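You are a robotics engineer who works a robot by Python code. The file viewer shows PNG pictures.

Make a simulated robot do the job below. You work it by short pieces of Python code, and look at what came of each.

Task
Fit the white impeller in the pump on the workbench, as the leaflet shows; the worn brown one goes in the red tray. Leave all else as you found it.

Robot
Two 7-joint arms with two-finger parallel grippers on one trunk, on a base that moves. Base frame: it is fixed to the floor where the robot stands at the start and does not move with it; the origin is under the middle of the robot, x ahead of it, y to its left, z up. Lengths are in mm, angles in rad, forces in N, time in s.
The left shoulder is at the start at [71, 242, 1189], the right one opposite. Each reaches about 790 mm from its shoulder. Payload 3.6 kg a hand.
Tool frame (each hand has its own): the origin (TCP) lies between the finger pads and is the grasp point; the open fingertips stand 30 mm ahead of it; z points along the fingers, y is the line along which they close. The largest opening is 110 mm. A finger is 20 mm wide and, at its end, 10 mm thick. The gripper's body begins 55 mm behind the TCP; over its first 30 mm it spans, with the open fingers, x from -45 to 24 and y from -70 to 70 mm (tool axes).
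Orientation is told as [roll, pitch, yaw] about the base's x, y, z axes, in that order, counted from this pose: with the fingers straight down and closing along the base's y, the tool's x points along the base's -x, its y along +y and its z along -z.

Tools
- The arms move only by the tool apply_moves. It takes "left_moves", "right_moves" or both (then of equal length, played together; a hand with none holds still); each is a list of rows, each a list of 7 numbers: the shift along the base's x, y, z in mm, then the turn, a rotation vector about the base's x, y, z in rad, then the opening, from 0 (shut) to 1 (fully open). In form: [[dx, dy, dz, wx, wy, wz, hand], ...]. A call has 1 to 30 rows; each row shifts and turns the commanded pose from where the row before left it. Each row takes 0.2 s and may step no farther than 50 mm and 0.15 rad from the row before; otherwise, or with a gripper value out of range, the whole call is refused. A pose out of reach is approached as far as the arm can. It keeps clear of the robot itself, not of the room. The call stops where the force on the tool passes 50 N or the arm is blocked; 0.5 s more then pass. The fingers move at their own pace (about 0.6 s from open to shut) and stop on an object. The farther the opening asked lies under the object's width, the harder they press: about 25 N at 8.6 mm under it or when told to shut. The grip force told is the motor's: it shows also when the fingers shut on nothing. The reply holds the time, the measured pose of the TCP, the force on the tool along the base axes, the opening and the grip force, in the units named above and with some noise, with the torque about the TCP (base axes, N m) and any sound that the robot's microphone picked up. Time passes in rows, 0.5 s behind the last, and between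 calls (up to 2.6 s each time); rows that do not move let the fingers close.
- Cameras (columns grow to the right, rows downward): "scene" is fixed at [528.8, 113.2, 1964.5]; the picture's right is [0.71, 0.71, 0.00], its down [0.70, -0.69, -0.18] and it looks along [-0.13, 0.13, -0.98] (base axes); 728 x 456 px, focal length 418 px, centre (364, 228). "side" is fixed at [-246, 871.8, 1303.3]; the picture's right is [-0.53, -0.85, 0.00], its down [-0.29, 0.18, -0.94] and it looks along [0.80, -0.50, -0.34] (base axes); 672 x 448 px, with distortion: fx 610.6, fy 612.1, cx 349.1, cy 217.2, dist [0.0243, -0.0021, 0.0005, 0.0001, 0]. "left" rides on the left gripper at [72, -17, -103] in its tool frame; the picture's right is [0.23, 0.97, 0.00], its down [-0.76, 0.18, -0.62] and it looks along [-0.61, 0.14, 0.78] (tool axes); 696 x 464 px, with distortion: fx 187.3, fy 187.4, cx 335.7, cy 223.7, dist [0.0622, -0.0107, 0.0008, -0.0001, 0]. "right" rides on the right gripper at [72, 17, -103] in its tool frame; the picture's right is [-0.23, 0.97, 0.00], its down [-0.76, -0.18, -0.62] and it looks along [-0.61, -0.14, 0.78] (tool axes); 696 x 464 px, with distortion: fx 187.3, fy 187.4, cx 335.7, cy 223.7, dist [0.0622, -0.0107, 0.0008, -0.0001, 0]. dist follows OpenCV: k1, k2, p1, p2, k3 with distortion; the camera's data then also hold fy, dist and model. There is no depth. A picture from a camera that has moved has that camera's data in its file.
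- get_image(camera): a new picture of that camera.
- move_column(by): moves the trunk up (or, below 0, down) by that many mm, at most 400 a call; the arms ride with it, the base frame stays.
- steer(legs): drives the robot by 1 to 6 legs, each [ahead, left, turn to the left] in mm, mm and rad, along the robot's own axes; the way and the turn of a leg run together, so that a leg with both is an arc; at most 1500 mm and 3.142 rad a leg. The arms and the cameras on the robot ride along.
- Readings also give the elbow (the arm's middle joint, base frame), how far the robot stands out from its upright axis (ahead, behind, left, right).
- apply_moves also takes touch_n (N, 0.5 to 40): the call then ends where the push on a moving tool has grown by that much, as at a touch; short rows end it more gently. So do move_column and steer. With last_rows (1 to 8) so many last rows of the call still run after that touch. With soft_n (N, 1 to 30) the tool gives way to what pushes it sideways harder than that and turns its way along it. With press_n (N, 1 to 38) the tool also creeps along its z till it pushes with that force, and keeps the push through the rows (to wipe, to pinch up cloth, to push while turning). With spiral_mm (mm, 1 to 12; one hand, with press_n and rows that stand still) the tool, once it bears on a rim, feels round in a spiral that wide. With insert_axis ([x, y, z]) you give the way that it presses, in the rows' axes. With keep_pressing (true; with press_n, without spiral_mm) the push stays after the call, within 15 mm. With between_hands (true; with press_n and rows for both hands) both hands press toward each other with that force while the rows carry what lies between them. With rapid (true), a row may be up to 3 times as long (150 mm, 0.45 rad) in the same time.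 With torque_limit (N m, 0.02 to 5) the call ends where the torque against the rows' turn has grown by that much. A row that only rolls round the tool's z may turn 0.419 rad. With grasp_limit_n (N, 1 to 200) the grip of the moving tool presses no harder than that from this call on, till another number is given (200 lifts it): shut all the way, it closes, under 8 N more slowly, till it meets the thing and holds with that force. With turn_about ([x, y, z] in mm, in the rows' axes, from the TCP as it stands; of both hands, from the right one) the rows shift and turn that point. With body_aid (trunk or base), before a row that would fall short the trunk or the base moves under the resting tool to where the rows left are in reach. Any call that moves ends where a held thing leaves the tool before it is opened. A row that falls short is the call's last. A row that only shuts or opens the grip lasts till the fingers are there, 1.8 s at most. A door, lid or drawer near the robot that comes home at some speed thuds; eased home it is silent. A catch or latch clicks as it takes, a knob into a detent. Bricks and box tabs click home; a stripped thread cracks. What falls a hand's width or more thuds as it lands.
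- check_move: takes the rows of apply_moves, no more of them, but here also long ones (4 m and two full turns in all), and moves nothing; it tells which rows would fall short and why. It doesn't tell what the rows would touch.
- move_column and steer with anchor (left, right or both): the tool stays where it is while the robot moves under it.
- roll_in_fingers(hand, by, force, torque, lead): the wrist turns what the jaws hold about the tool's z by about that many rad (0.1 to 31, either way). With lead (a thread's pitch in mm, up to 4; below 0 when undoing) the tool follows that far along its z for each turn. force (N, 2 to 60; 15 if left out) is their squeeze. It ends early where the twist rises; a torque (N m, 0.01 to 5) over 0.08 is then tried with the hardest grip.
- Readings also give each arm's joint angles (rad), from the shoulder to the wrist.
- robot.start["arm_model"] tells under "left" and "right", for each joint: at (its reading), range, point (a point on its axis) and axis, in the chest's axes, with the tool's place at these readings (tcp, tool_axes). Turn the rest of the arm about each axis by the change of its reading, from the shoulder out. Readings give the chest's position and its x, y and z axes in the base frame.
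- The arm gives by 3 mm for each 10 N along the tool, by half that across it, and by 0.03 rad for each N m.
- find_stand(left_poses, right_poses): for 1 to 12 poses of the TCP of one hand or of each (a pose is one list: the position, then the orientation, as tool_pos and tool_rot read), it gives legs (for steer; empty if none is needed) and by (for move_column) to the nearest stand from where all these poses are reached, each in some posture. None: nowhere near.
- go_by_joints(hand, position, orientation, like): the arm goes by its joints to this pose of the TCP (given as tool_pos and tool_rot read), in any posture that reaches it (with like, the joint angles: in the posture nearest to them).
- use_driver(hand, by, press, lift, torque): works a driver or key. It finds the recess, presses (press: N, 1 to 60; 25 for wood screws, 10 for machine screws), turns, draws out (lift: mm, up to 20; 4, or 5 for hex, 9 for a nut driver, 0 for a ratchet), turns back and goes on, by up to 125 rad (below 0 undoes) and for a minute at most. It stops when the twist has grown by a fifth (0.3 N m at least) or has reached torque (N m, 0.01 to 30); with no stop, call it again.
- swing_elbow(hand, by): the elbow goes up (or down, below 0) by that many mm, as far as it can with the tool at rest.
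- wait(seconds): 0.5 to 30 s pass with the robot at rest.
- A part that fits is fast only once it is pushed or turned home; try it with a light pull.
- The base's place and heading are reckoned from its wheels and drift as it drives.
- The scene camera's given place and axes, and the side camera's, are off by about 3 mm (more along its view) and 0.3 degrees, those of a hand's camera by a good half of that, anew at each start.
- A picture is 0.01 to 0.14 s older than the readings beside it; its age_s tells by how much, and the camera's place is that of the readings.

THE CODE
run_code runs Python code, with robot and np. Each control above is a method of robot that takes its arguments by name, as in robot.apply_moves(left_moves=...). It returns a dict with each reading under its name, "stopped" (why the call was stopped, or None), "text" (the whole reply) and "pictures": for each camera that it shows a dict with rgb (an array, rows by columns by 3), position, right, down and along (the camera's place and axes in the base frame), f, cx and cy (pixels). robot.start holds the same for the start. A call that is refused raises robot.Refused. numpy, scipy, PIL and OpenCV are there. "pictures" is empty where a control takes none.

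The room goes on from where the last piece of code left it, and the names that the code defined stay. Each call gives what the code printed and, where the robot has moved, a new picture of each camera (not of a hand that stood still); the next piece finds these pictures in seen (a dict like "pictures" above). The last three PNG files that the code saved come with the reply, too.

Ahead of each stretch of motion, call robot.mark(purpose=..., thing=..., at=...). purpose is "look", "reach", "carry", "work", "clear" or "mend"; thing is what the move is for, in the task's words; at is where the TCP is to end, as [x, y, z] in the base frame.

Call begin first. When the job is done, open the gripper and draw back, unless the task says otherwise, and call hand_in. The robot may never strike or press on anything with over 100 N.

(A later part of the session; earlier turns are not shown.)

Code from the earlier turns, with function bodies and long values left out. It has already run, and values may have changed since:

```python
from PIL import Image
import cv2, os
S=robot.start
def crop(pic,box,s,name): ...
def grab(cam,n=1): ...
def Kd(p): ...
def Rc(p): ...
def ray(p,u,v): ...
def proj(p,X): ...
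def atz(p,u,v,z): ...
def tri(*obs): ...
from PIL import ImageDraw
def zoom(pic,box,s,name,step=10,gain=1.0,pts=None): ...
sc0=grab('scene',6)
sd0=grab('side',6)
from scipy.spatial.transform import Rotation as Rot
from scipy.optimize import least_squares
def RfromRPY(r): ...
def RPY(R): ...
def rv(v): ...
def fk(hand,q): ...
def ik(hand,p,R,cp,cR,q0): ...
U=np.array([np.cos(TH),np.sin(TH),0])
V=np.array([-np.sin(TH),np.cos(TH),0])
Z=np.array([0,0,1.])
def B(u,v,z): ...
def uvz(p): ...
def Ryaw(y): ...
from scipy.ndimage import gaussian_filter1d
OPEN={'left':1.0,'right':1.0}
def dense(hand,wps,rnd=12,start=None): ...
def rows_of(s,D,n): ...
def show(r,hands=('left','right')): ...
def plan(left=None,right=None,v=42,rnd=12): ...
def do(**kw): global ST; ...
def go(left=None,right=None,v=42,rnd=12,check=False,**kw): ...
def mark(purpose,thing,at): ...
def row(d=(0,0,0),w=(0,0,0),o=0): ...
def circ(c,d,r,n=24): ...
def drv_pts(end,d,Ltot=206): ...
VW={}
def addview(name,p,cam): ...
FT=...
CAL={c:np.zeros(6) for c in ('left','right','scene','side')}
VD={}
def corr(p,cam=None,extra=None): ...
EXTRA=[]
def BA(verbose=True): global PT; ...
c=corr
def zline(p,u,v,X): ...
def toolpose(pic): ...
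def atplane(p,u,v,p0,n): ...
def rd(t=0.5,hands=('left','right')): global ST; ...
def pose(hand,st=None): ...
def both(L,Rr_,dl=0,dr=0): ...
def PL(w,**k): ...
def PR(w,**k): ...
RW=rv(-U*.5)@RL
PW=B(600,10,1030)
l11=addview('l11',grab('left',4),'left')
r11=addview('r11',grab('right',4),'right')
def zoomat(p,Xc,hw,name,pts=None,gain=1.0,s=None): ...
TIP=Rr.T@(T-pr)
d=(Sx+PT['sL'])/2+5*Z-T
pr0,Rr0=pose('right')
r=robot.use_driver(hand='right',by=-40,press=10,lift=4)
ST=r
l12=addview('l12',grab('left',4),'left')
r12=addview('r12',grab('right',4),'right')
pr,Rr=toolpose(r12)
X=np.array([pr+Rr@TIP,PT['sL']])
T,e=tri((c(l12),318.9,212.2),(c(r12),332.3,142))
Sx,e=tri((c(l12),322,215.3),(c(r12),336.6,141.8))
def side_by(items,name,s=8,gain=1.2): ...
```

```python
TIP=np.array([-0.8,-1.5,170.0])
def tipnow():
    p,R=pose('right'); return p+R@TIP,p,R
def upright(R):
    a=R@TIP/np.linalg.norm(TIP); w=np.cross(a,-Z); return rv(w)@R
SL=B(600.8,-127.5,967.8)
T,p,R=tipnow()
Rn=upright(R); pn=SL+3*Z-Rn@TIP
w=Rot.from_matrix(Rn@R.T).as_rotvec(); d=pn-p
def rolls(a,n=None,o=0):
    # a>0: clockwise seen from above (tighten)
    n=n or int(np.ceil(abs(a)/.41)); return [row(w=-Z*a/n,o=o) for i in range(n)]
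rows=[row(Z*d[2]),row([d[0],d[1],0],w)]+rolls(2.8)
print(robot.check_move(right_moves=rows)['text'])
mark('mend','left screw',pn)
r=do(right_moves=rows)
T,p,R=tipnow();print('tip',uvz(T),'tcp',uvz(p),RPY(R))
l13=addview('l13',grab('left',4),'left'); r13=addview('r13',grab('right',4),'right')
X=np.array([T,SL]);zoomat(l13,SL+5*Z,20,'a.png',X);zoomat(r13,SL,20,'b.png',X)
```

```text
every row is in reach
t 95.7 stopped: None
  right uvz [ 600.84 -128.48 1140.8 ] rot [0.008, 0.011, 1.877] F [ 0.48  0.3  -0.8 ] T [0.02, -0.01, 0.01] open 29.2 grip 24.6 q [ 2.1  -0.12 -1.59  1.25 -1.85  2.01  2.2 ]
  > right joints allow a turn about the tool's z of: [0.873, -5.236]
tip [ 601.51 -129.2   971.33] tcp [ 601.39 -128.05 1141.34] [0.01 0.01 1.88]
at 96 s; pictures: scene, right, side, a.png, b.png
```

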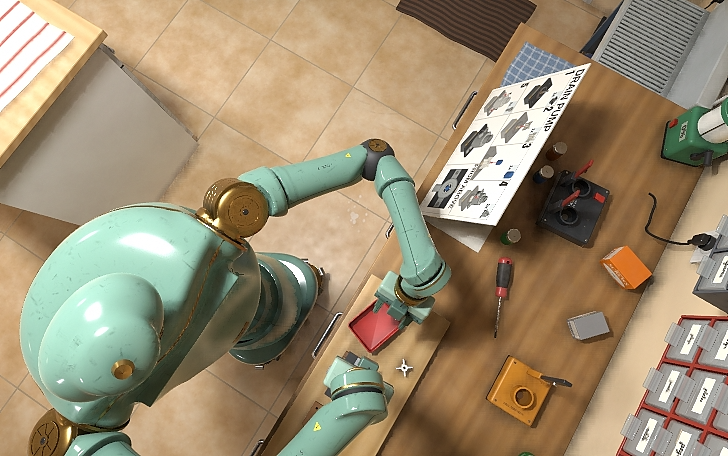

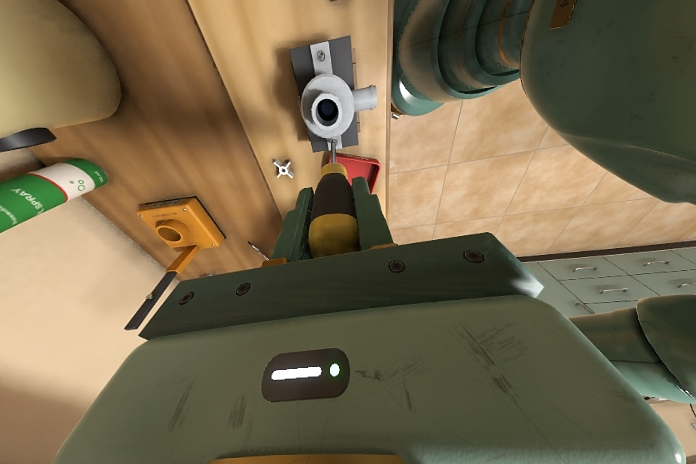

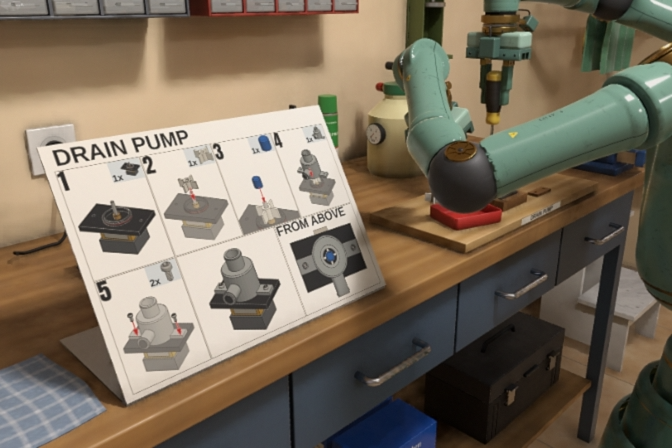

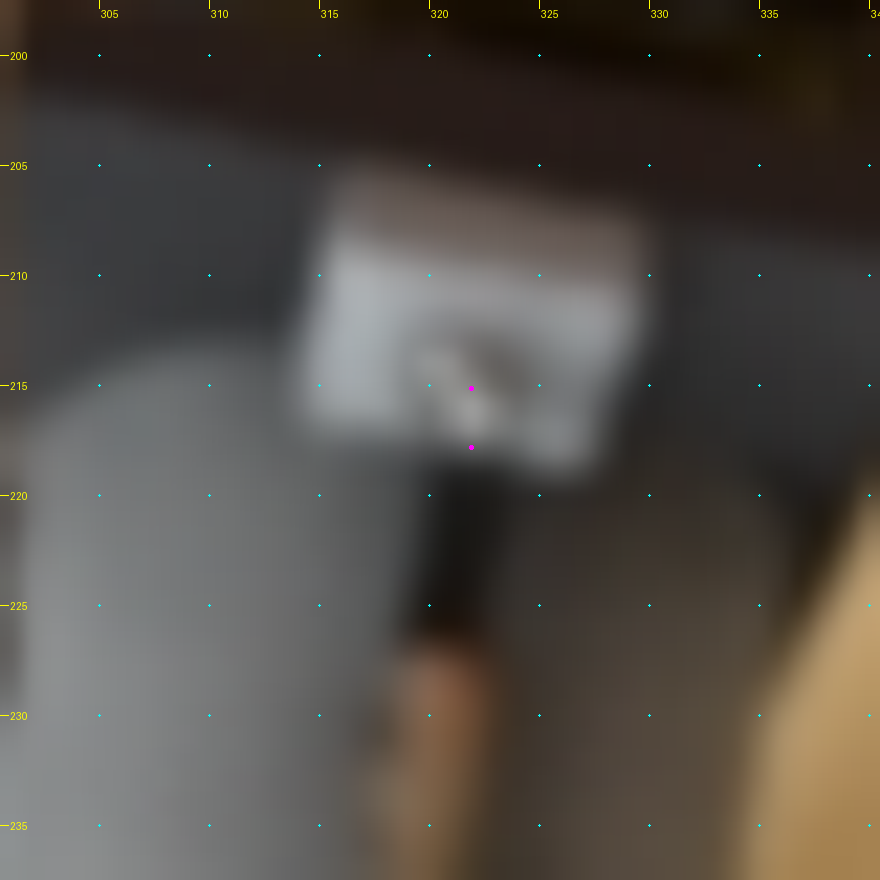

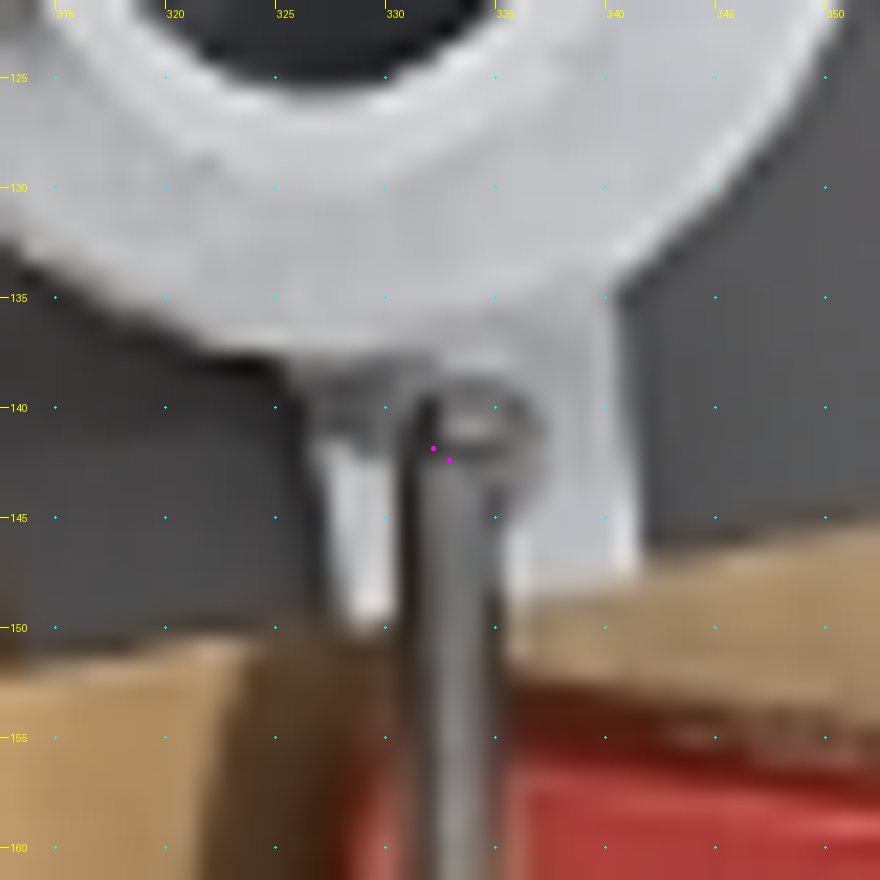

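```python
def sheet(items,name,hw=12,s=14,gain=1.15,cols=4):
    ims=[]
    for p,k in items:
        X=PT[k] if isinstance(k,str) else k
        uv=proj(c(p),X)[0];u,v=uv.round().astype(int)
        zoom(p,(u-hw,v-hw,u+hw,v+hw),s,'/tmp/t.png',step=5,gain=gain,pts=[uv]);im=Image.open('/tmp/t.png').copy()
        ImageDraw.Draw(im).text((40,im.height-14),'%s %s (%.1f,%.1f)'%(p['name'],k if isinstance(k,str) else '',*uv),fill='lime');ims.append(im)
    w=ims[0].width;n=len(ims);cols=min(cols,n);W=Image.new('RGB',(w*cols,w*(-(-n//cols))))
    for i,im in enumerate(ims):W.paste(im,(i%cols*w,i//cols*w))
    W.save(name)
sheet([(r13,k) for k in ('sR','top','imp','pFR','pBR','pFL','pBL','sL')]+[(r12,k) for k in ('imp','pFL','pBL','pBR')],'a.png',hw=14,s=12)
```

```text
at 96 s; pictures: t.png, a.png
```

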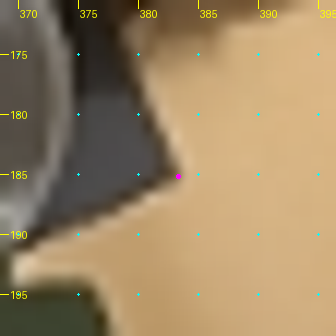

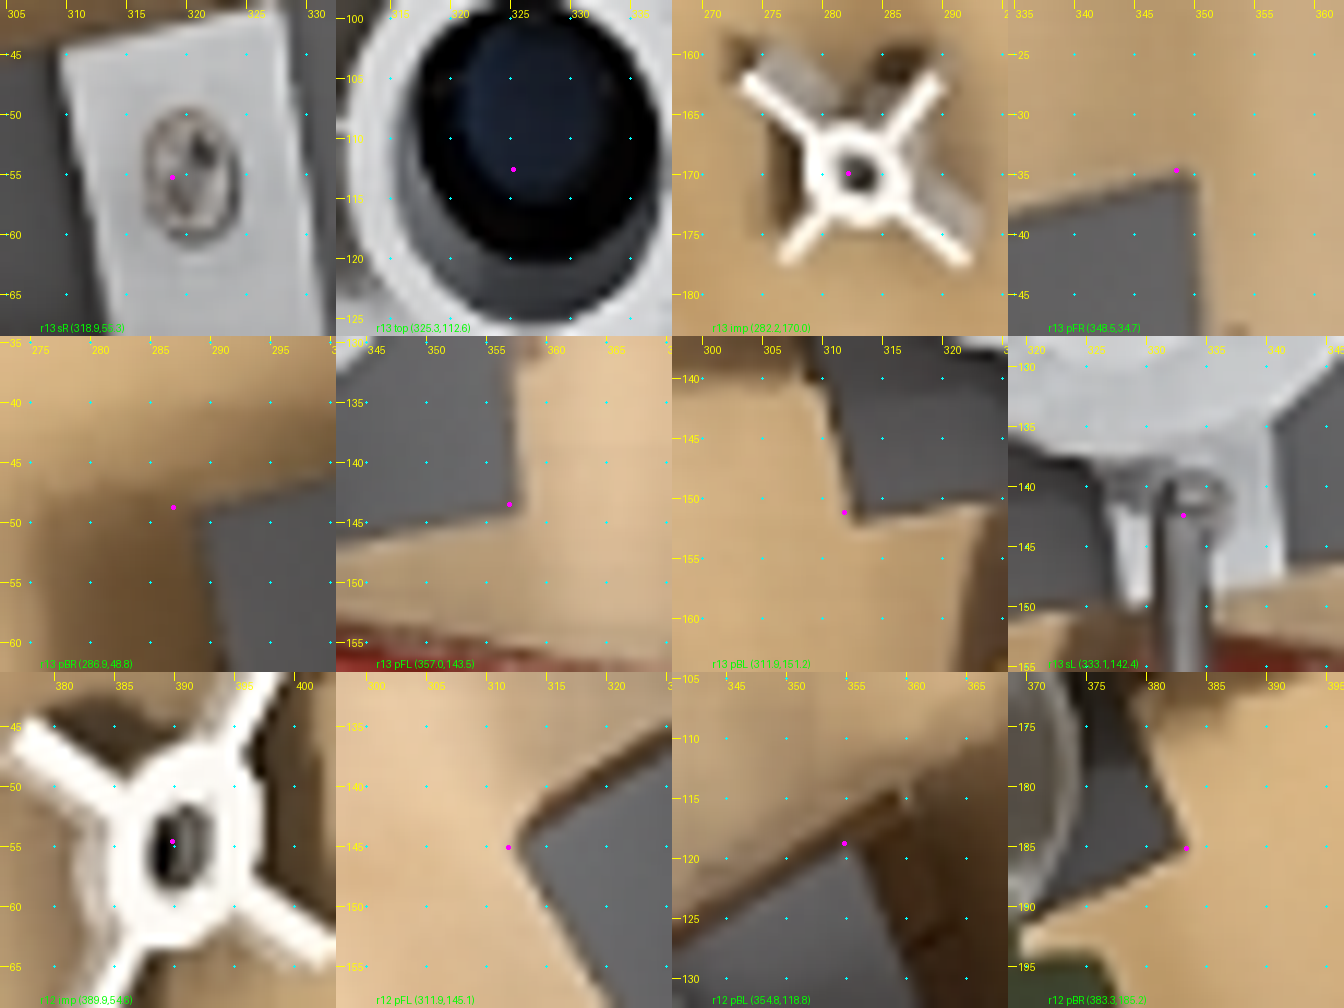

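```python
import io
def sheet(items,name,hw=14,s=12,gain=1.15,cols=4):
    ims=[]
    for p,k in items:
        X=PT[k] if isinstance(k,str) else k
        uvs=proj(c(p),X);uv=uvs[0];u,v=uv.round().astype(int)
        b=io.BytesIO();b.name='t.bmp';zoom(p,(u-hw,v-hw,u+hw,v+hw),s,'/tmp/t.bmp',step=5 if hw<25 else 10,gain=gain,pts=uvs);im=Image.open('/tmp/t.bmp').copy()
        ImageDraw.Draw(im).text((40,im.height-14),'%s %s (%.1f,%.1f)'%(p['name'],k if isinstance(k,str) else '',*uv),fill='lime');ims.append(im)
    w=ims[0].width;n=len(ims);cols=min(cols,n);W=Image.new('RGB',(w*cols,w*(-(-n//cols))))
    for i,im in enumerate(ims):W.paste(im,(i%cols*w,i//cols*w))
    W.save(name)
for k,uv in dict(sR=(320.4,55.4),top=(326.4,112.3),imp=(282.9,170),pFR=(350,35),pBR=(288.6,49),pFL=(358,144),pBL=(312.5,152.2),sL=(333.8,142.2)).items(): FT[k].append(('r13',*uv))
for k,uv in dict(imp=(390.8,55),pFL=(312.4,145.3),pBL=(355.4,119),pBR=(383.6,185.3)).items(): FT[k].append(('r12',*uv))
BA()
for l,rr_,a,b in [(l11,r11,(319.9,221.5),(331.7,141.6)),(l12,r12,(318.9,212.2),(332.3,142)),(l13,r13,(321.8,218),(332.3,142))]:
    T,e=tri((c(l),*a),(c(rr_),*b));p,R=toolpose(rr_);print(uvz(T),e,R.T@(T-p))
```

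```text
rms px 0.22290918328467038
left [ 0.65 -0.49  2.  ] [ 0.16 -0.77 -2.7 ]
right [1.4  0.25 1.64] [-1.84 -3.34  0.09]
scene [-2.49  1.29  1.08] [-1.15 -0.08  5.5 ]
side [ 0.24  0.25 -4.36] [-0.88  3.6   2.46]
h1 [ 572.34 -274.23  908.78] l1:0.3 r1:0.2 l2:0.2 r2:0.1 sc0:0.1 l3:0.2 l4:0.3 r4:0.1
h2 [ 572.75 -310.22  908.82] l1:0.4 r1:0.3 l2:0.1 r2:0.0 sc0:0.3 l3:0.0 l4:0.2
sR [ 601.55 -215.83  966.34] l1:0.3 r1:0.2 r2:0.4 sc0:0.1 r13:0.2
sL [ 600.29 -127.49  966.57] l1:0.4 sc0:0.4 sd0:0.1 l11:0.2 r11:0.5 r13:0.3
imp [698.66 -83.6  920.79] l1:0.2 r1:0.1 r2:0.1 sc0:0.2 sd0:0.7 r4:0.3 l11:0.4 r11:0.6 r13:0.1 r12:0.3
pFR [ 567.6  -226.96  956.45] l1:0.3 r1:0.4 r2:0.2 sc0:0.1 sd0:0.6 r13:0.2
pFL [ 566.73 -117.91  957.  ] l1:0.9 r1:0.5 sc0:0.1 sd0:0.7 l11:0.1 r11:0.3 r13:0.3 r12:0.1
pBR [ 635.58 -226.24  957.06] l1:0.3 r1:0.2 l2:0.1 r2:0.1 sc0:0.1 r13:0.2 r12:0.1
pBL [ 633.85 -116.99  956.77] l1:0.2 sc0:0.1 sd0:0.6 l11:0.2 r11:0.2 r13:0.6 r12:0.1
top [ 600.84 -171.77 1030.18] r1:0.3 r2:0.1 sc0:0.1 sd0:0.3 r4:0.1 r13:0.2
tip [ 707.55 -189.46  908.1 ] l1:0.3 r2:0.4 sc0:0.1 sd0:0.4
rkBL [ 583.69 -262.35  908.06] l1:0.3 r1:0.6 l2:0.1 r2:0.4 l3:0.1
rkFR [ 561.21 -322.05  908.48] l1:0.3 r1:0.5 l2:0.2 r2:0.2 l3:0.2
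rkBR [ 584.53 -321.57  908.68] r1:0.2 l2:0.3 r2:0.1 l3:0.2
rkFL [ 560.68 -262.76  908.72] l1:0.5 r1:0.2 l2:0.8 r2:0.3 l3:0.4
[ 598.86 -127.61  977.97] [0.2, 0.2] [ -0.6   -2.27 171.18]
[ 595.22 -125.38  964.86] [0.2, 0.2] [ -0.19  -2.1  169.26]
[ 601.74 -129.53  971.07] [0.5, 0.5] [ -0.45  -1.7  170.26]
at 96 s; pictures: none, as the robot has not moved
```

```python
TIP=np.array([-0.4,-1.9,170.2]);SL=B(600.2,-127.6,967.2);SR=B(601.5,-215.8,966.6)
T,p,R=tipnow(); d=SL+0.5*Z-T
mark('work','left screw',p+d)
r=do(right_moves=[row(d)])
T,p,R=tipnow();print('tip',uvz(T),'tcp',uvz(p))
r=do(right_moves=[row()]*2+rolls(-5.0),press_n=8)
T,p,R=tipnow();print('tip',uvz(T),'tcp',uvz(p))
l14=addview('l14',grab('left',4),'left'); r14=addview('r14',grab('right',4),'right')
X=np.array([SL,T]);sheet([(l13,X),(l14,X),(r14,X)],'a.png',hw=14,s=16)
```

```text
t 96.4 stopped: None
  right uvz [ 599.21 -126.66 1137.  ] rot [0.008, 0.013, 1.883] F [ 0.29  0.34 -1.  ] T [-0.02, -0.04, 0.01] open 29.2 grip 24.3 q [ 2.09 -0.12 -1.59  1.25 -1.85  2.    2.21]
  > right joints allow a turn about the tool's z of: [0.873, -5.236]
tip [ 598.56 -127.06  968.06] tcp [ 598.12 -125.63 1138.26]
t 99.9 stopped: None
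  right uvz [ 598.81 -127.9  1135.4 ] rot [0.008, 0.008, 0.594] F [-0.23 -0.97  7.8 ] T [-0.23, -0.14, 0.0] open 29.2 grip 24.8 q [ 2.2  -0.12 -1.75  1.27 -1.6   1.82 -2.75]
  > right joints allow a turn about the tool's z of: [5.76, -0.175]
tip [ 599.13 -129.31  964.75] tcp [ 599.41 -128.25 1134.96]
at 100 s; pictures: scene, right, side, a.png
```

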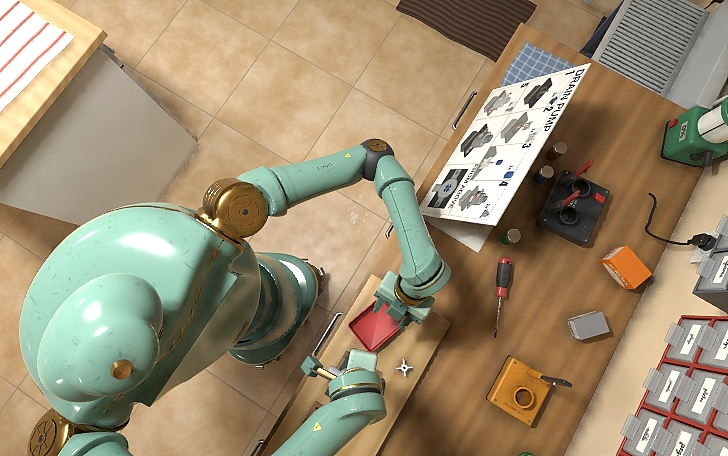

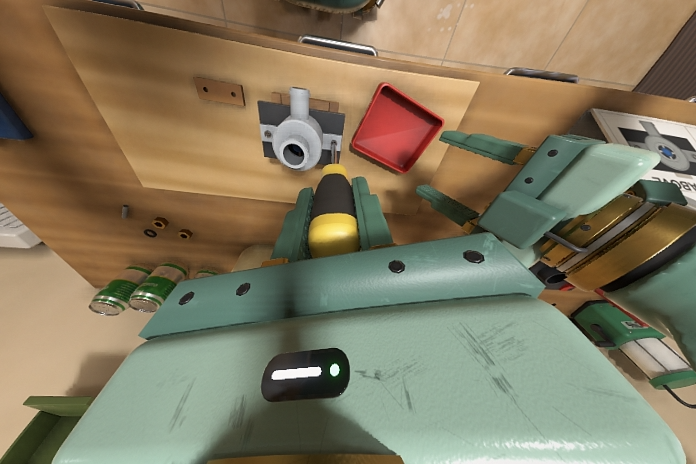

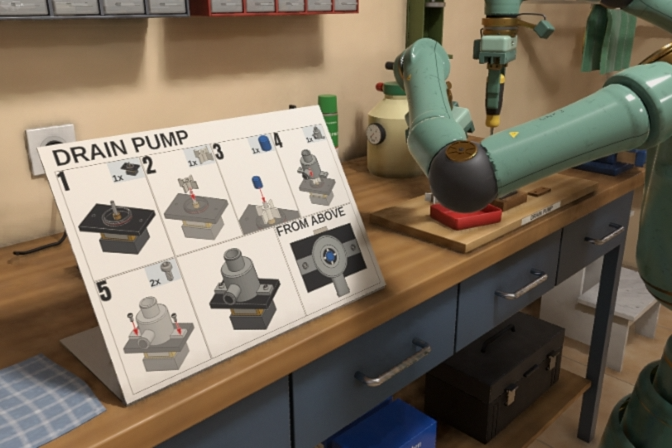

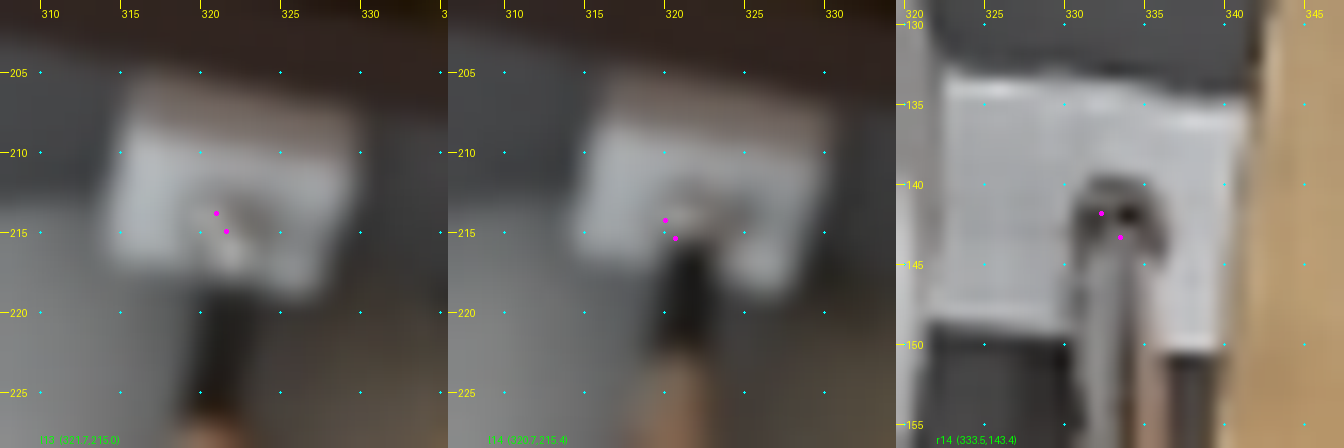

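```python
for n_ in ('l11','l12','l13','l14'): p,R=toolpose(VW[n_]);print(n_,uvz(p),RPY(R)*1000,VW[n_]['age_s'])
for i in range(3):
    ST=robot.wait(seconds=0.5)
    T,p,R=tipnow();pl,Rl=pose('left')
    print('R cam',uvz(p),RPY(R)*1000,'read',uvz(np.array(ST['right_tool_pos'])),'| L cam',uvz(pl),'read',uvz(np.array(ST['left_tool_pos'])),ST['right_mean force'],ST['chest position'],ST['robot x, y, heading'])
l15=addview('l15',grab('left',4),'left'); r15=addview('r15',grab('right',4),'right')
def shift(a,b,box):
    f=lambda p:cv2.cvtColor(p['rgb'],cv2.COLOR_RGB2GRAY)[box[1]:box[3],box[0]:box[2]].astype(np.float32)
    w=np.eye(2,3,dtype=np.float32);_,w=cv2.findTransformECC(f(a),f(b),w,cv2.MOTION_TRANSLATION,(3,100,1e-6),None,1);return w[:,2]
for p in (l12,l13,l14,l15): print(p['name'],shift(l11,p,(375,160,425,190)),proj(c(p),PT['imp'])-proj(c(l11,extra=0),PT['imp']))
```

```text
l11 [ 599.24   10.06 1030.02] [   -3.6   -501.88 -1340.82] 0.021
l12 [ 599.39   10.01 1030.03] [   -3.93  -502.   -1340.87] 0.027
l13 [ 599.43   10.11 1029.92] [   -3.92  -501.93 -1340.75] 0.04
l14 [ 600.59    9.96 1029.25] [   -1.97  -500.09 -1341.78] 0.046
R cam [ 599.51 -128.12 1135.03] [  5.65   6.65 596.  ] read [ 598.87 -128.12 1135.4 ] | L cam [ 600.6    10.05 1029.06] read [ 598.08   10.01 1029.2 ] [0.91, -1.41, 8.03] [260.8, -171.0, 1193.0] [211.6, -182.8, 0.232]
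R cam [ 599.53 -128.06 1135.02] [  5.5    6.76 595.83] read [ 598.89 -128.02 1135.4 ] | L cam [ 600.62   10.14 1029.07] read [ 598.11   10.11 1029.2 ] [0.82, -1.19, 8.22] [260.8, -171.0, 1193.0] [211.6, -182.8, 0.232]
R cam [ 599.53 -128.06 1135.02] [  5.5    6.76 595.83] read [ 598.79 -128.   1135.4 ] | L cam [ 600.63   10.15 1029.07] read [ 598.11   10.11 1029.3 ] [0.78, -1.4, 8.36] [260.8, -171.0, 1193.0] [211.6, -182.8, 0.232]
l12 [-0.08 -0.12] [[-0.04 -0.04]]
l13 [-0.03  0.03] [[-0.11  0.06]]
l14 [ 0.35 -0.37] [[-1.01  0.3 ]]
l15 [ 0.3  -0.26] [[-1.08  0.46]]
at 101 s; pictures: scene, side
```

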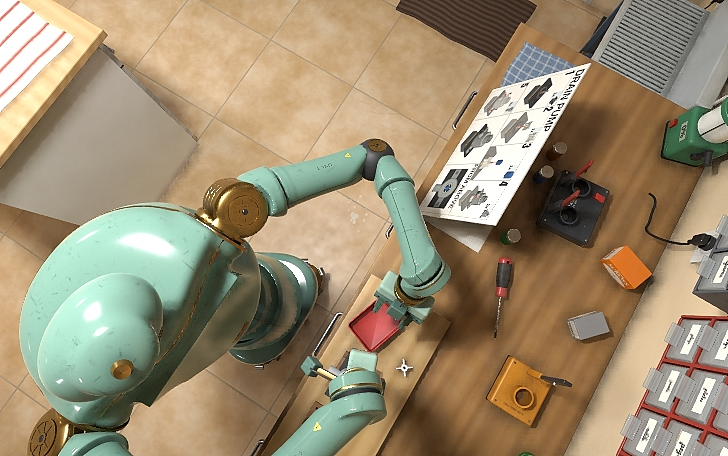

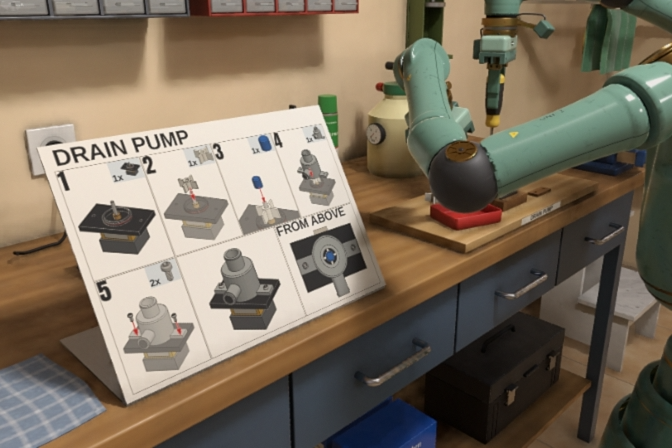

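```python
from scipy.ndimage import map_coordinates
def quiet(**kw):
    global ST
    r=robot.apply_moves(**kw);ST=r
    for h in ('left','right'):
        if kw.get(h+'_moves'): OPEN[h]=kw[h+'_moves'][-1][6]
    ex=[l for l in r['text'].split('\n') if l.split(':')[0] not in S and 'joints allow' not in l and 'mean force' not in l and l.strip()]
    if ex: print('  >',ex)
    return r
def pose2(hand):
    a,Ra=pose(hand);b,Rb=pose(hand,ST); return (a+b)/2, Rot.from_matrix([Ra,Rb]).mean().as_matrix()
def tipnow():
    p,R=pose2('right'); return p+R@TIP,p,R
def band(p,S0,ref=None):
    # height of the bit's black/bright border, seen from the resting left camera
    cp=c(l11); sh=shift(l11,p,(375,160,425,190))
    zz=np.arange(971,1000,.1); uv=proj(cp,np.c_[np.full(len(zz),S0[0]),np.full(len(zz),S0[1]),zz])+sh
    g=map_coordinates(p['rgb'][:,:,0].astype(float),[uv[:,1],uv[:,0]],order=3); dg=gaussian_filter1d(g,8,order=1)
    return zz[np.argmax(dg)]
print(band(l14,SL),band(l15,SL))
def stroke(sign,S0,press=8,lift=6.5,**kw):
    r=quiet(right_moves=[row(Z*lift)]+rolls(-sign*1.5*np.pi)+[row(-Z*2.5)])
    if r['stopped']: return r
    r=quiet(right_moves=[row()]+rolls(sign*1.5*np.pi),press_n=press,**kw)
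    T,p,R=tipnow(); pl_=grab('left',2)
    print('t',r['time'],'tip',uvz(T),'band %.1f'%band(pl_,S0),'F',uvz(np.array(r['right_ft_force'])),'T',r['right_torque'],'q7',r['right_joint angles'][6]); return r
for i in range(3):
    r=stroke(-1,SL)
    if r['stopped'] or tipnow()[0][2]<963.8: break
l16=addview('l16',grab('left',4),'left'); r16=addview('r16',grab('right',4),'right')
side_by([(l15,(305,200,335,235)),(l16,(305,200,335,235)),(r16,(318,125,348,160))],'a.png',15)
```

```text
980.2000000000021 980.5000000000022
t 107.7 tip [ 599.55 -128.92  966.08] band 980.8 F [ 0.93 -0.84  8.4 ] T [-0.13, -0.24, -0.03] q7 -2.747
t 114.0 tip [ 599.17 -128.75  966.76] band 981.4 F [ 0.98 -0.64  6.  ] T [-0.13, -0.04, 0.01] q7 -2.756
t 120.4 tip [ 599.19 -128.52  966.63] band 982.0 F [ 0.87 -1.54  6.8 ] T [-0.11, -0.08, 0.0] q7 -2.766
at 120 s; pictures: scene, side, a.png
```

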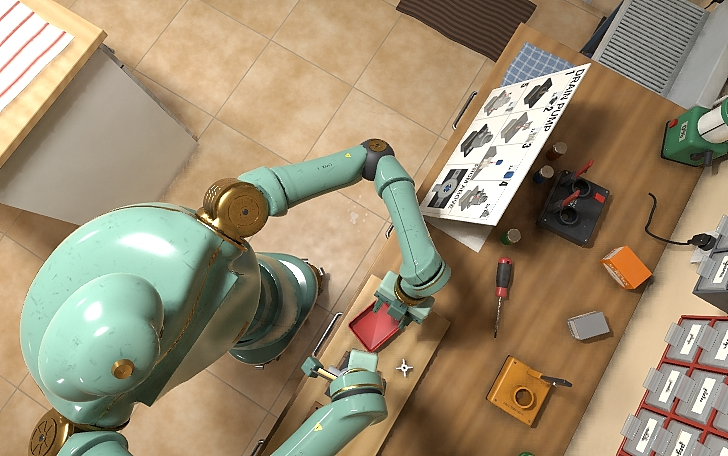

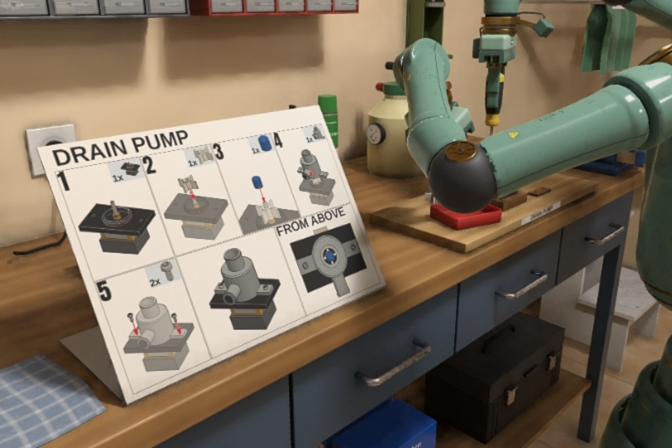

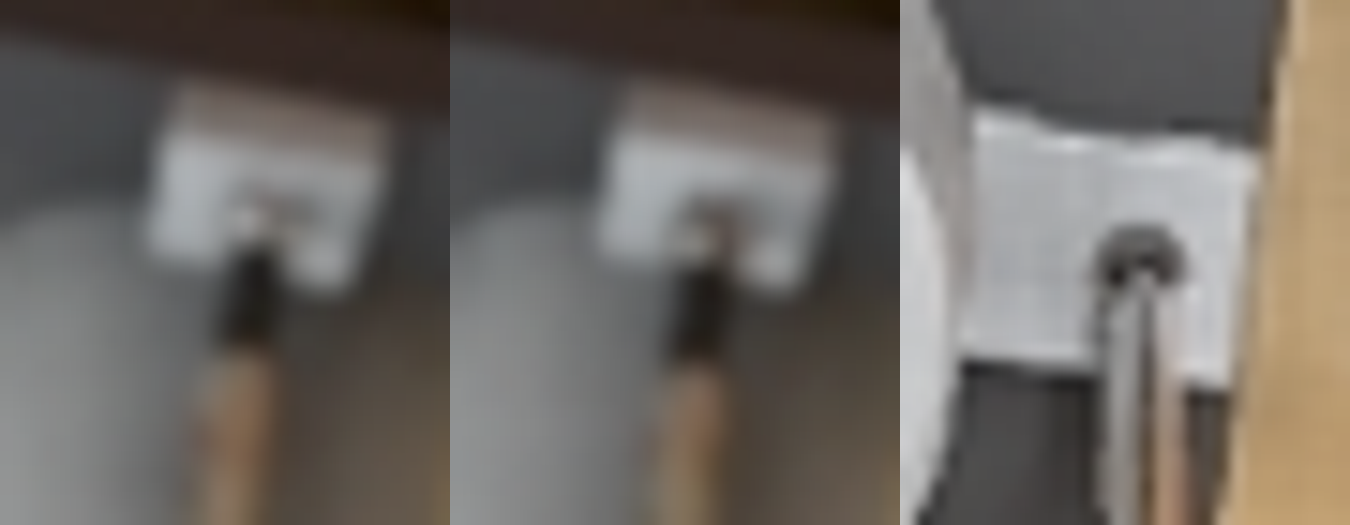

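```python
LOG=[]
def back(sign,lift=6.5,down=2.5):
    r=quiet(right_moves=[row(Z*lift)]+rolls(-sign*1.5*np.pi)+([row(-Z*down)] if down else [])); return r
def turn(sign,S0,press=8,pre=0,a=1.5*np.pi,**kw):
    r=quiet(right_moves=[row(-Z*pre)]+rolls(sign*a),press_n=press,**kw)
    T,p,R=tipnow(); pl_=grab('left',4); b=band(pl_,S0) if S0 is SL else 0
    print('t',r['time'],'tip',uvz(T),'band %.1f'%b,'F',uvz(np.array(r['right_ft_force'])),'T',r['right_torque'],'q7',r['right_joint angles'][6]); return r,b,pl_
b0=982.0
for i in range(3):
    r=back(-1)
    if r['stopped']: break
    up=grab('left',3)
    r,b,dn=turn(-1,SL);LOG.append((up,dn))
    if r['stopped'] or b-b0<.2 or b-b0>1.2: break
    b0=b
side_by([(p,(312,205,332,232)) for pr_ in LOG for p in pr_],'a.png',12)
```

```text
t 126.7 tip [ 599.57 -129.15  966.9 ] band 982.3 F [ 0.06 -0.63  8.5 ] T [-0.13, -0.05, -0.02] q7 -2.763
t 133.1 tip [ 598.45 -128.91  967.29] band 982.5 F [ 0.66 -0.26  7.9 ] T [-0.06, -0.06, -0.02] q7 -2.752
t 139.3 tip [ 598.23 -128.76  967.25] band 982.3 F [ 1.8  -0.22  5.5 ] T [-0.01, -0.06, -0.01] q7 -2.751
at 139 s; pictures: scene, side, a.png
```

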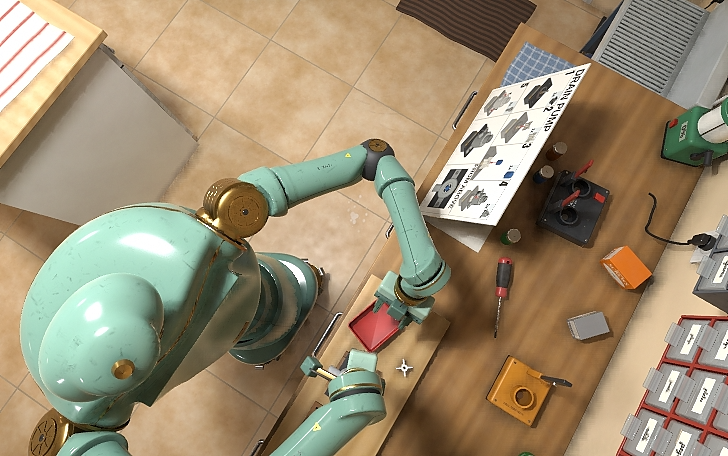

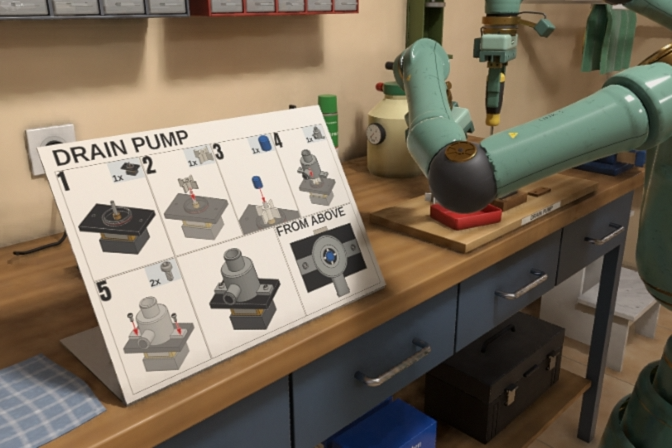

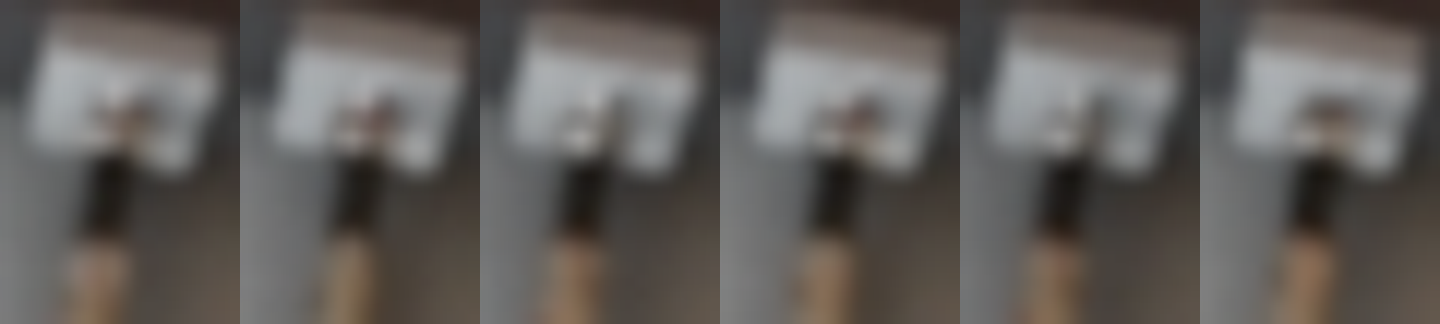

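```python
SLcmd=pose2('right')
r=quiet(right_moves=[row(Z*4),row(Z*4),row(Z*5),row(Z*6)])
T,p,R=tipnow();print(uvz(T),r['right_ft_force'])
l17=addview('l17',grab('left',5),'left'); r17=addview('r17',grab('right',4),'right')
side_by([(l17,(305,200,335,245)),(r17,(315,120,350,165))],'a.png',18)
```

```text
[ 597.51 -128.05  983.78] [-0.3, 0.2, -0.5]
at 141 s; pictures: scene, right, side, a.png
```

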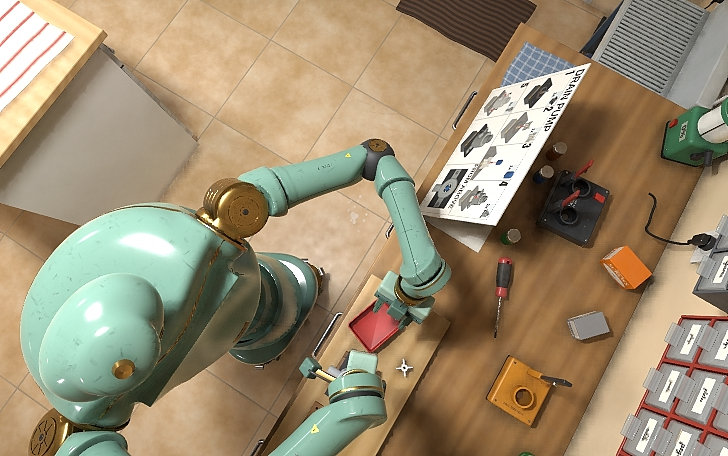

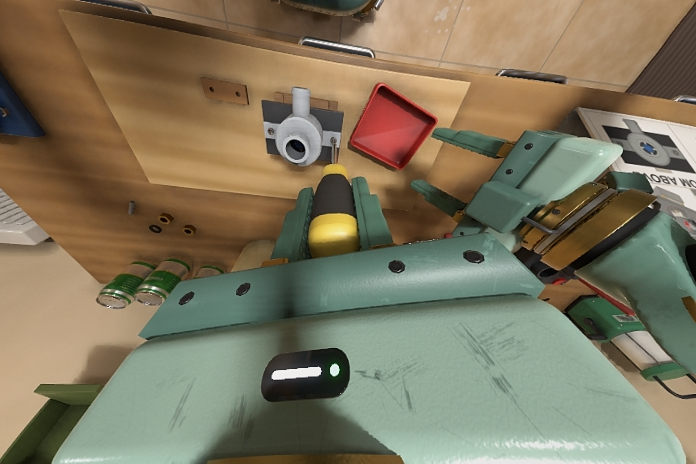

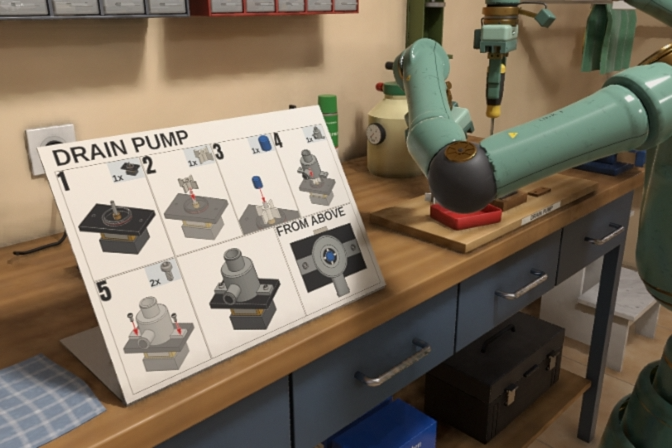

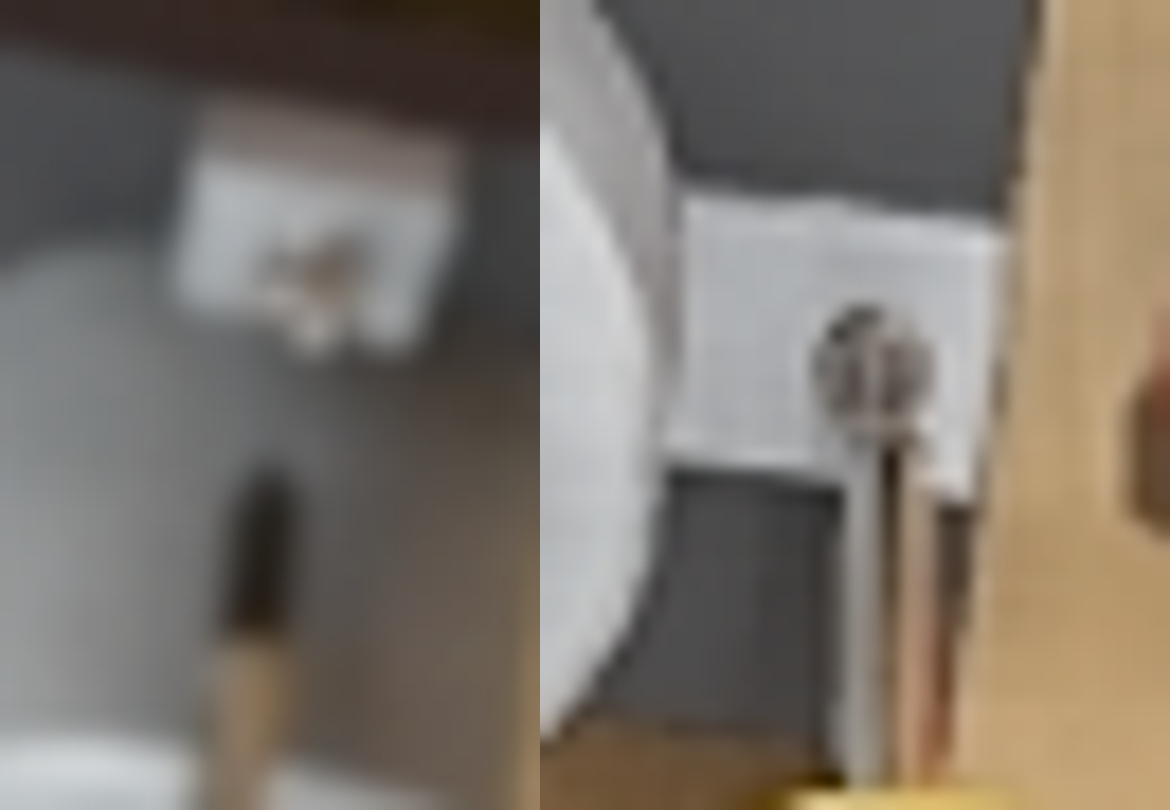

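```python
def fix(p,obs,st=.8,sr=.002):
    # refine this view's pose on known landmarks
    X=np.array([PT[k] if isinstance(k,str) else k for k,_,_ in obs]);uv=np.array([o[1:] for o in obs],float);sc=np.array([st]*3+[sr]*3)
    s=least_squares(lambda x:np.r_[((proj(corr(p,extra=x*sc),X)-uv)/.3).ravel(),x],np.zeros(6),diff_step=None,loss='soft_l1',f_scale=2)
    VD[p['name']]=s.x*sc; return np.abs(s.fun[:-6]).max()*.3
def gray(p): return cv2.cvtColor(p['rgb'],cv2.COLOR_RGB2GRAY).astype(np.float32)
def ortho(p,ctr,hw,res=.25,color=False,cp=None):
    g=np.arange(-hw,hw+1e-6,res);A,Bb=np.meshgrid(g,g)   # columns: -v, rows: -u (as seen by the robot)
    X=ctr-A.reshape(-1,1)*V-Bb.reshape(-1,1)*U; uv=proj(cp or c(p),X).astype(np.float32).reshape(len(g),len(g),2)
    return cv2.remap(p['rgb'] if color else gray(p),uv[...,0],uv[...,1],cv2.INTER_CUBIC)
REF={'pFR':'r13','pBR':'r13','pFL':'r13','pBL':'r13','h1':'r1','h2':'r1'}
sheet([(r17,k) for k in ('h1','h2','pFR','pFL','pBR','pBL','sR')]+[(l17,k) for k in ('imp','pFL','pBL')],'a.png',hw=12,s=13)
```

```text
at 141 s; pictures: a.png
```

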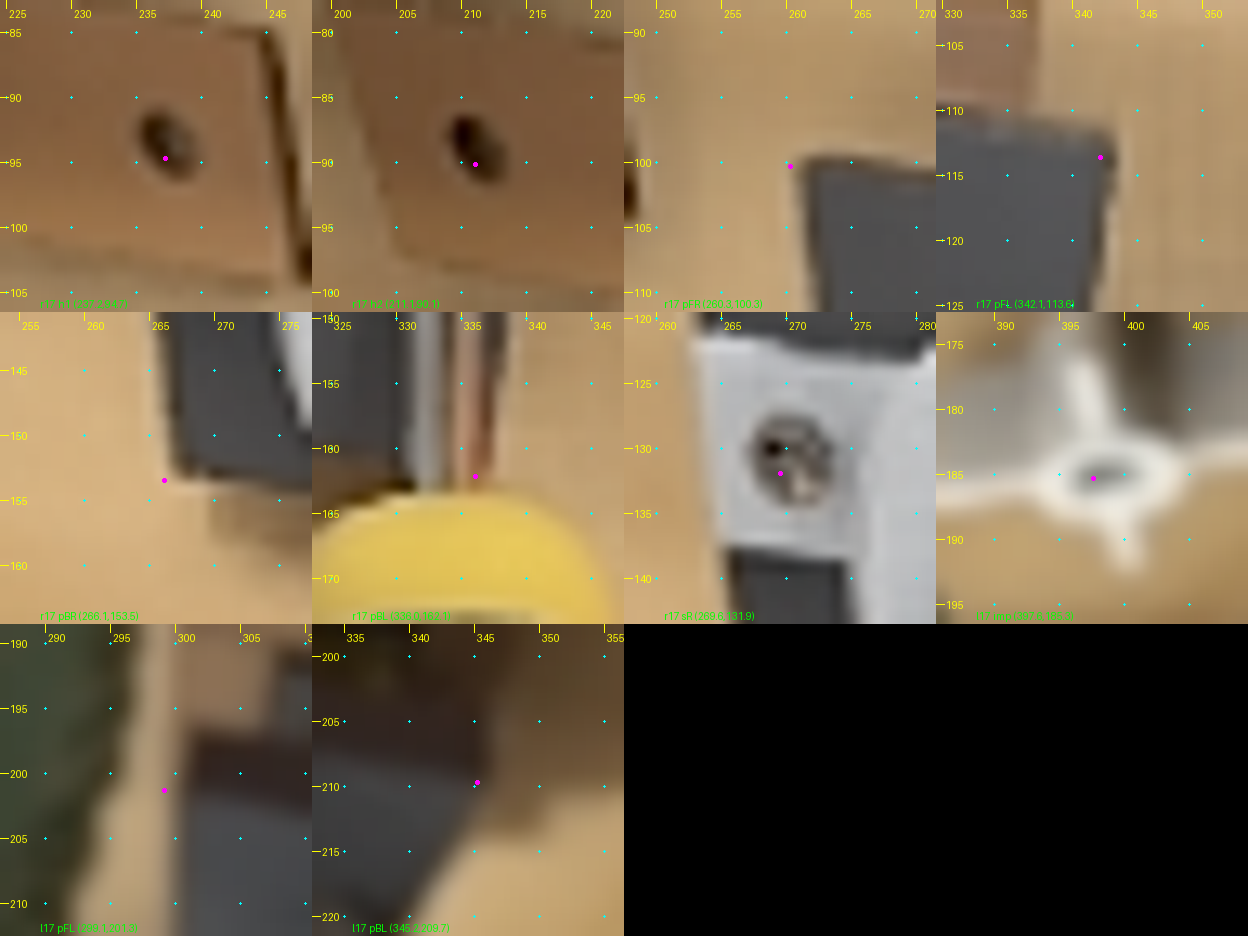

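```python
import inspect
from scipy.sparse import lil_matrix
def BA(verbose=True,only=None):
    global PT
    names=list(FT); vs=sorted({o[0] for k in names for o in FT[k]}); cams=list(CAL)
    X0=np.array([PT[k] if k in PT else tri(*[(c(VW[v]),a,b) for v,a,b in FT[k]])[0] for k in names])
    ob=[]
    for i,k in enumerate(names):
        for v,a,b in FT[k]:
            p=VW[v]; o,r_=ray(p,a+.5,b+.5); ob.append((i,vs.index(v),cams.index(p['cam']),Rc(p),o,Rc(p)@r_,p['f']))
    ii,vi,ci=[np.array([o[j] for o in ob]) for j in range(3)]; RR=np.array([o[3] for o in ob]);oo=np.array([o[4] for o in ob]);rr=np.array([o[5] for o in ob]);ff=np.array([o[6] for o in ob])
    sc=np.array([[1.2,1.2,1.8]+[.003]*3]*2+[[6]*3+[.008]*3]*2); sv=np.array([.7]*3+[.0015]*3)
    def f(x):
        C=x[:24].reshape(4,6)*sc; D=x[24:24+6*len(vs)].reshape(-1,6)*sv; X=X0+x[24+6*len(vs):].reshape(-1,3)
        d=C[ci]+D[vi]; Y=Rot.from_rotvec(d[:,3:]).apply(np.einsum('nij,nj->ni',RR,X[ii]-oo)-d[:,:3])
        e=(Y[:,:2]/Y[:,2:]-rr[:,:2]/rr[:,2:])*ff[:,None]/.33
        ex=[g(dict(zip(names,X)),dict(zip(cams,C))) for g in EXTRA]
        return np.concatenate([e.ravel(),x[:24+6*len(vs)]]+ex)
    x0=np.r_[(np.array([CAL[k] for k in cams])/sc).ravel(),(np.array([VD.get(v,np.zeros(6)) for v in vs])/sv).ravel(),np.zeros(X0.size)]
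    s=least_squares(f,x0,loss='soft_l1',f_scale=2,max_nfev=25)
    x=s.x
    for c_,d in zip(cams,x[:24].reshape(4,6)*sc): CAL[c_]=d
    for v,d in zip(vs,x[24:24+6*len(vs)].reshape(-1,6)*sv): VD[v]=d
    PT=dict(zip(names,X0+x[24+6*len(vs):].reshape(-1,3)))
    e=s.fun[:2*len(ob)].reshape(-1,2)*.33
    if verbose:
        print('rms px',np.sqrt((e**2).mean()))
        for c_ in cams[:2]: print(c_,CAL[c_][:3],CAL[c_][3:]*1000)
        for i,k in enumerate(names):
            if only is None or k in only: print(k,uvz(PT[k]),' '.join('%s:%.1f'%(vs[vi[j]],np.linalg.norm(e[j])) for j in np.where(ii==i)[0] if np.linalg.norm(e[j])>.55))
def obs(view,**kw):
    for k,uv in kw.items(): FT.setdefault(k,[]); FT[k]=[o for o in FT[k] if o[0]!=view]+[(view,*uv)]
def tp(p):
    q=corr(p,extra=VD.get(p['name'],np.zeros(6))-CAL[p['cam']]); return toolpose(q)
obs('r17',h1=(237.4,94),h2=(211.2,89.1),pFR=(260.9,99.5),pFL=(343.3,112.4),pBR=(266.8,152.7),sR=(270.4,131))
obs('l17',imp=(398.5,185.1),pFL=(300.2,201.2),pBL=(346.3,209.9))
BA(only=['h1','sL','sR','imp','top','pFR','pFL','pBR','pBL'])
for l,rr_,a,b in [(l11,r11,(319.9,221.5),(331.7,141.6)),(l17,r17,(319.7,225.3),(334.1,143.4))]:
    T,e=tri((c(l),*a),(c(rr_),*b));p,R=tp(rr_);print(uvz(T),e,R.T@(T-p))
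print('head',uvz(tri((c(l17),321.7,217),(c(r17),333,140))[0]))
print('handle shift',shift(r13,r17,(312,205,352,250)),shift(r13,r17,(320,165,345,180)),shift(r11,r13,(312,205,352,250)),shift(r11,r13,(320,165,345,180)))
side_by([(p,(310,130,355,230)) for p in (r11,r13,r14,r16,r17)],'a.png',7)
```

```text
rms px 0.2023331368033626
left [0.36 0.   1.81] [-0.8   0.15 -3.84]
right [1.11 0.13 1.92] [-1.67 -3.28 -0.49]
h1 [ 572.07 -274.26  909.08] 
sR [ 601.38 -215.8   966.18] 
sL [ 600.23 -127.59  966.54] 
imp [698.51 -83.69 920.76] sd0:0.7
pFR [ 567.5  -226.96  956.41] sd0:0.6
pFL [ 566.57 -117.89  956.89] l1:0.7 sd0:0.6
pBR [ 635.34 -226.23  957.04] 
pBL [ 633.77 -117.05  956.92] sd0:0.7
top [ 600.71 -171.81 1030.1 ] 
[ 598.79 -127.8   977.89] [0.2, 0.2] [ -0.18  -2.88 171.39]
[ 599.7  -125.95  984.74] [0.2, 0.2] [ -2.58  -0.21 169.66]
head [ 600.05 -127.57  970.43]
handle shift [8.46 0.31] [0.13 0.71] [-0.21 -0.77] [-1.06  1.27]
at 141 s; pictures: a.png
```

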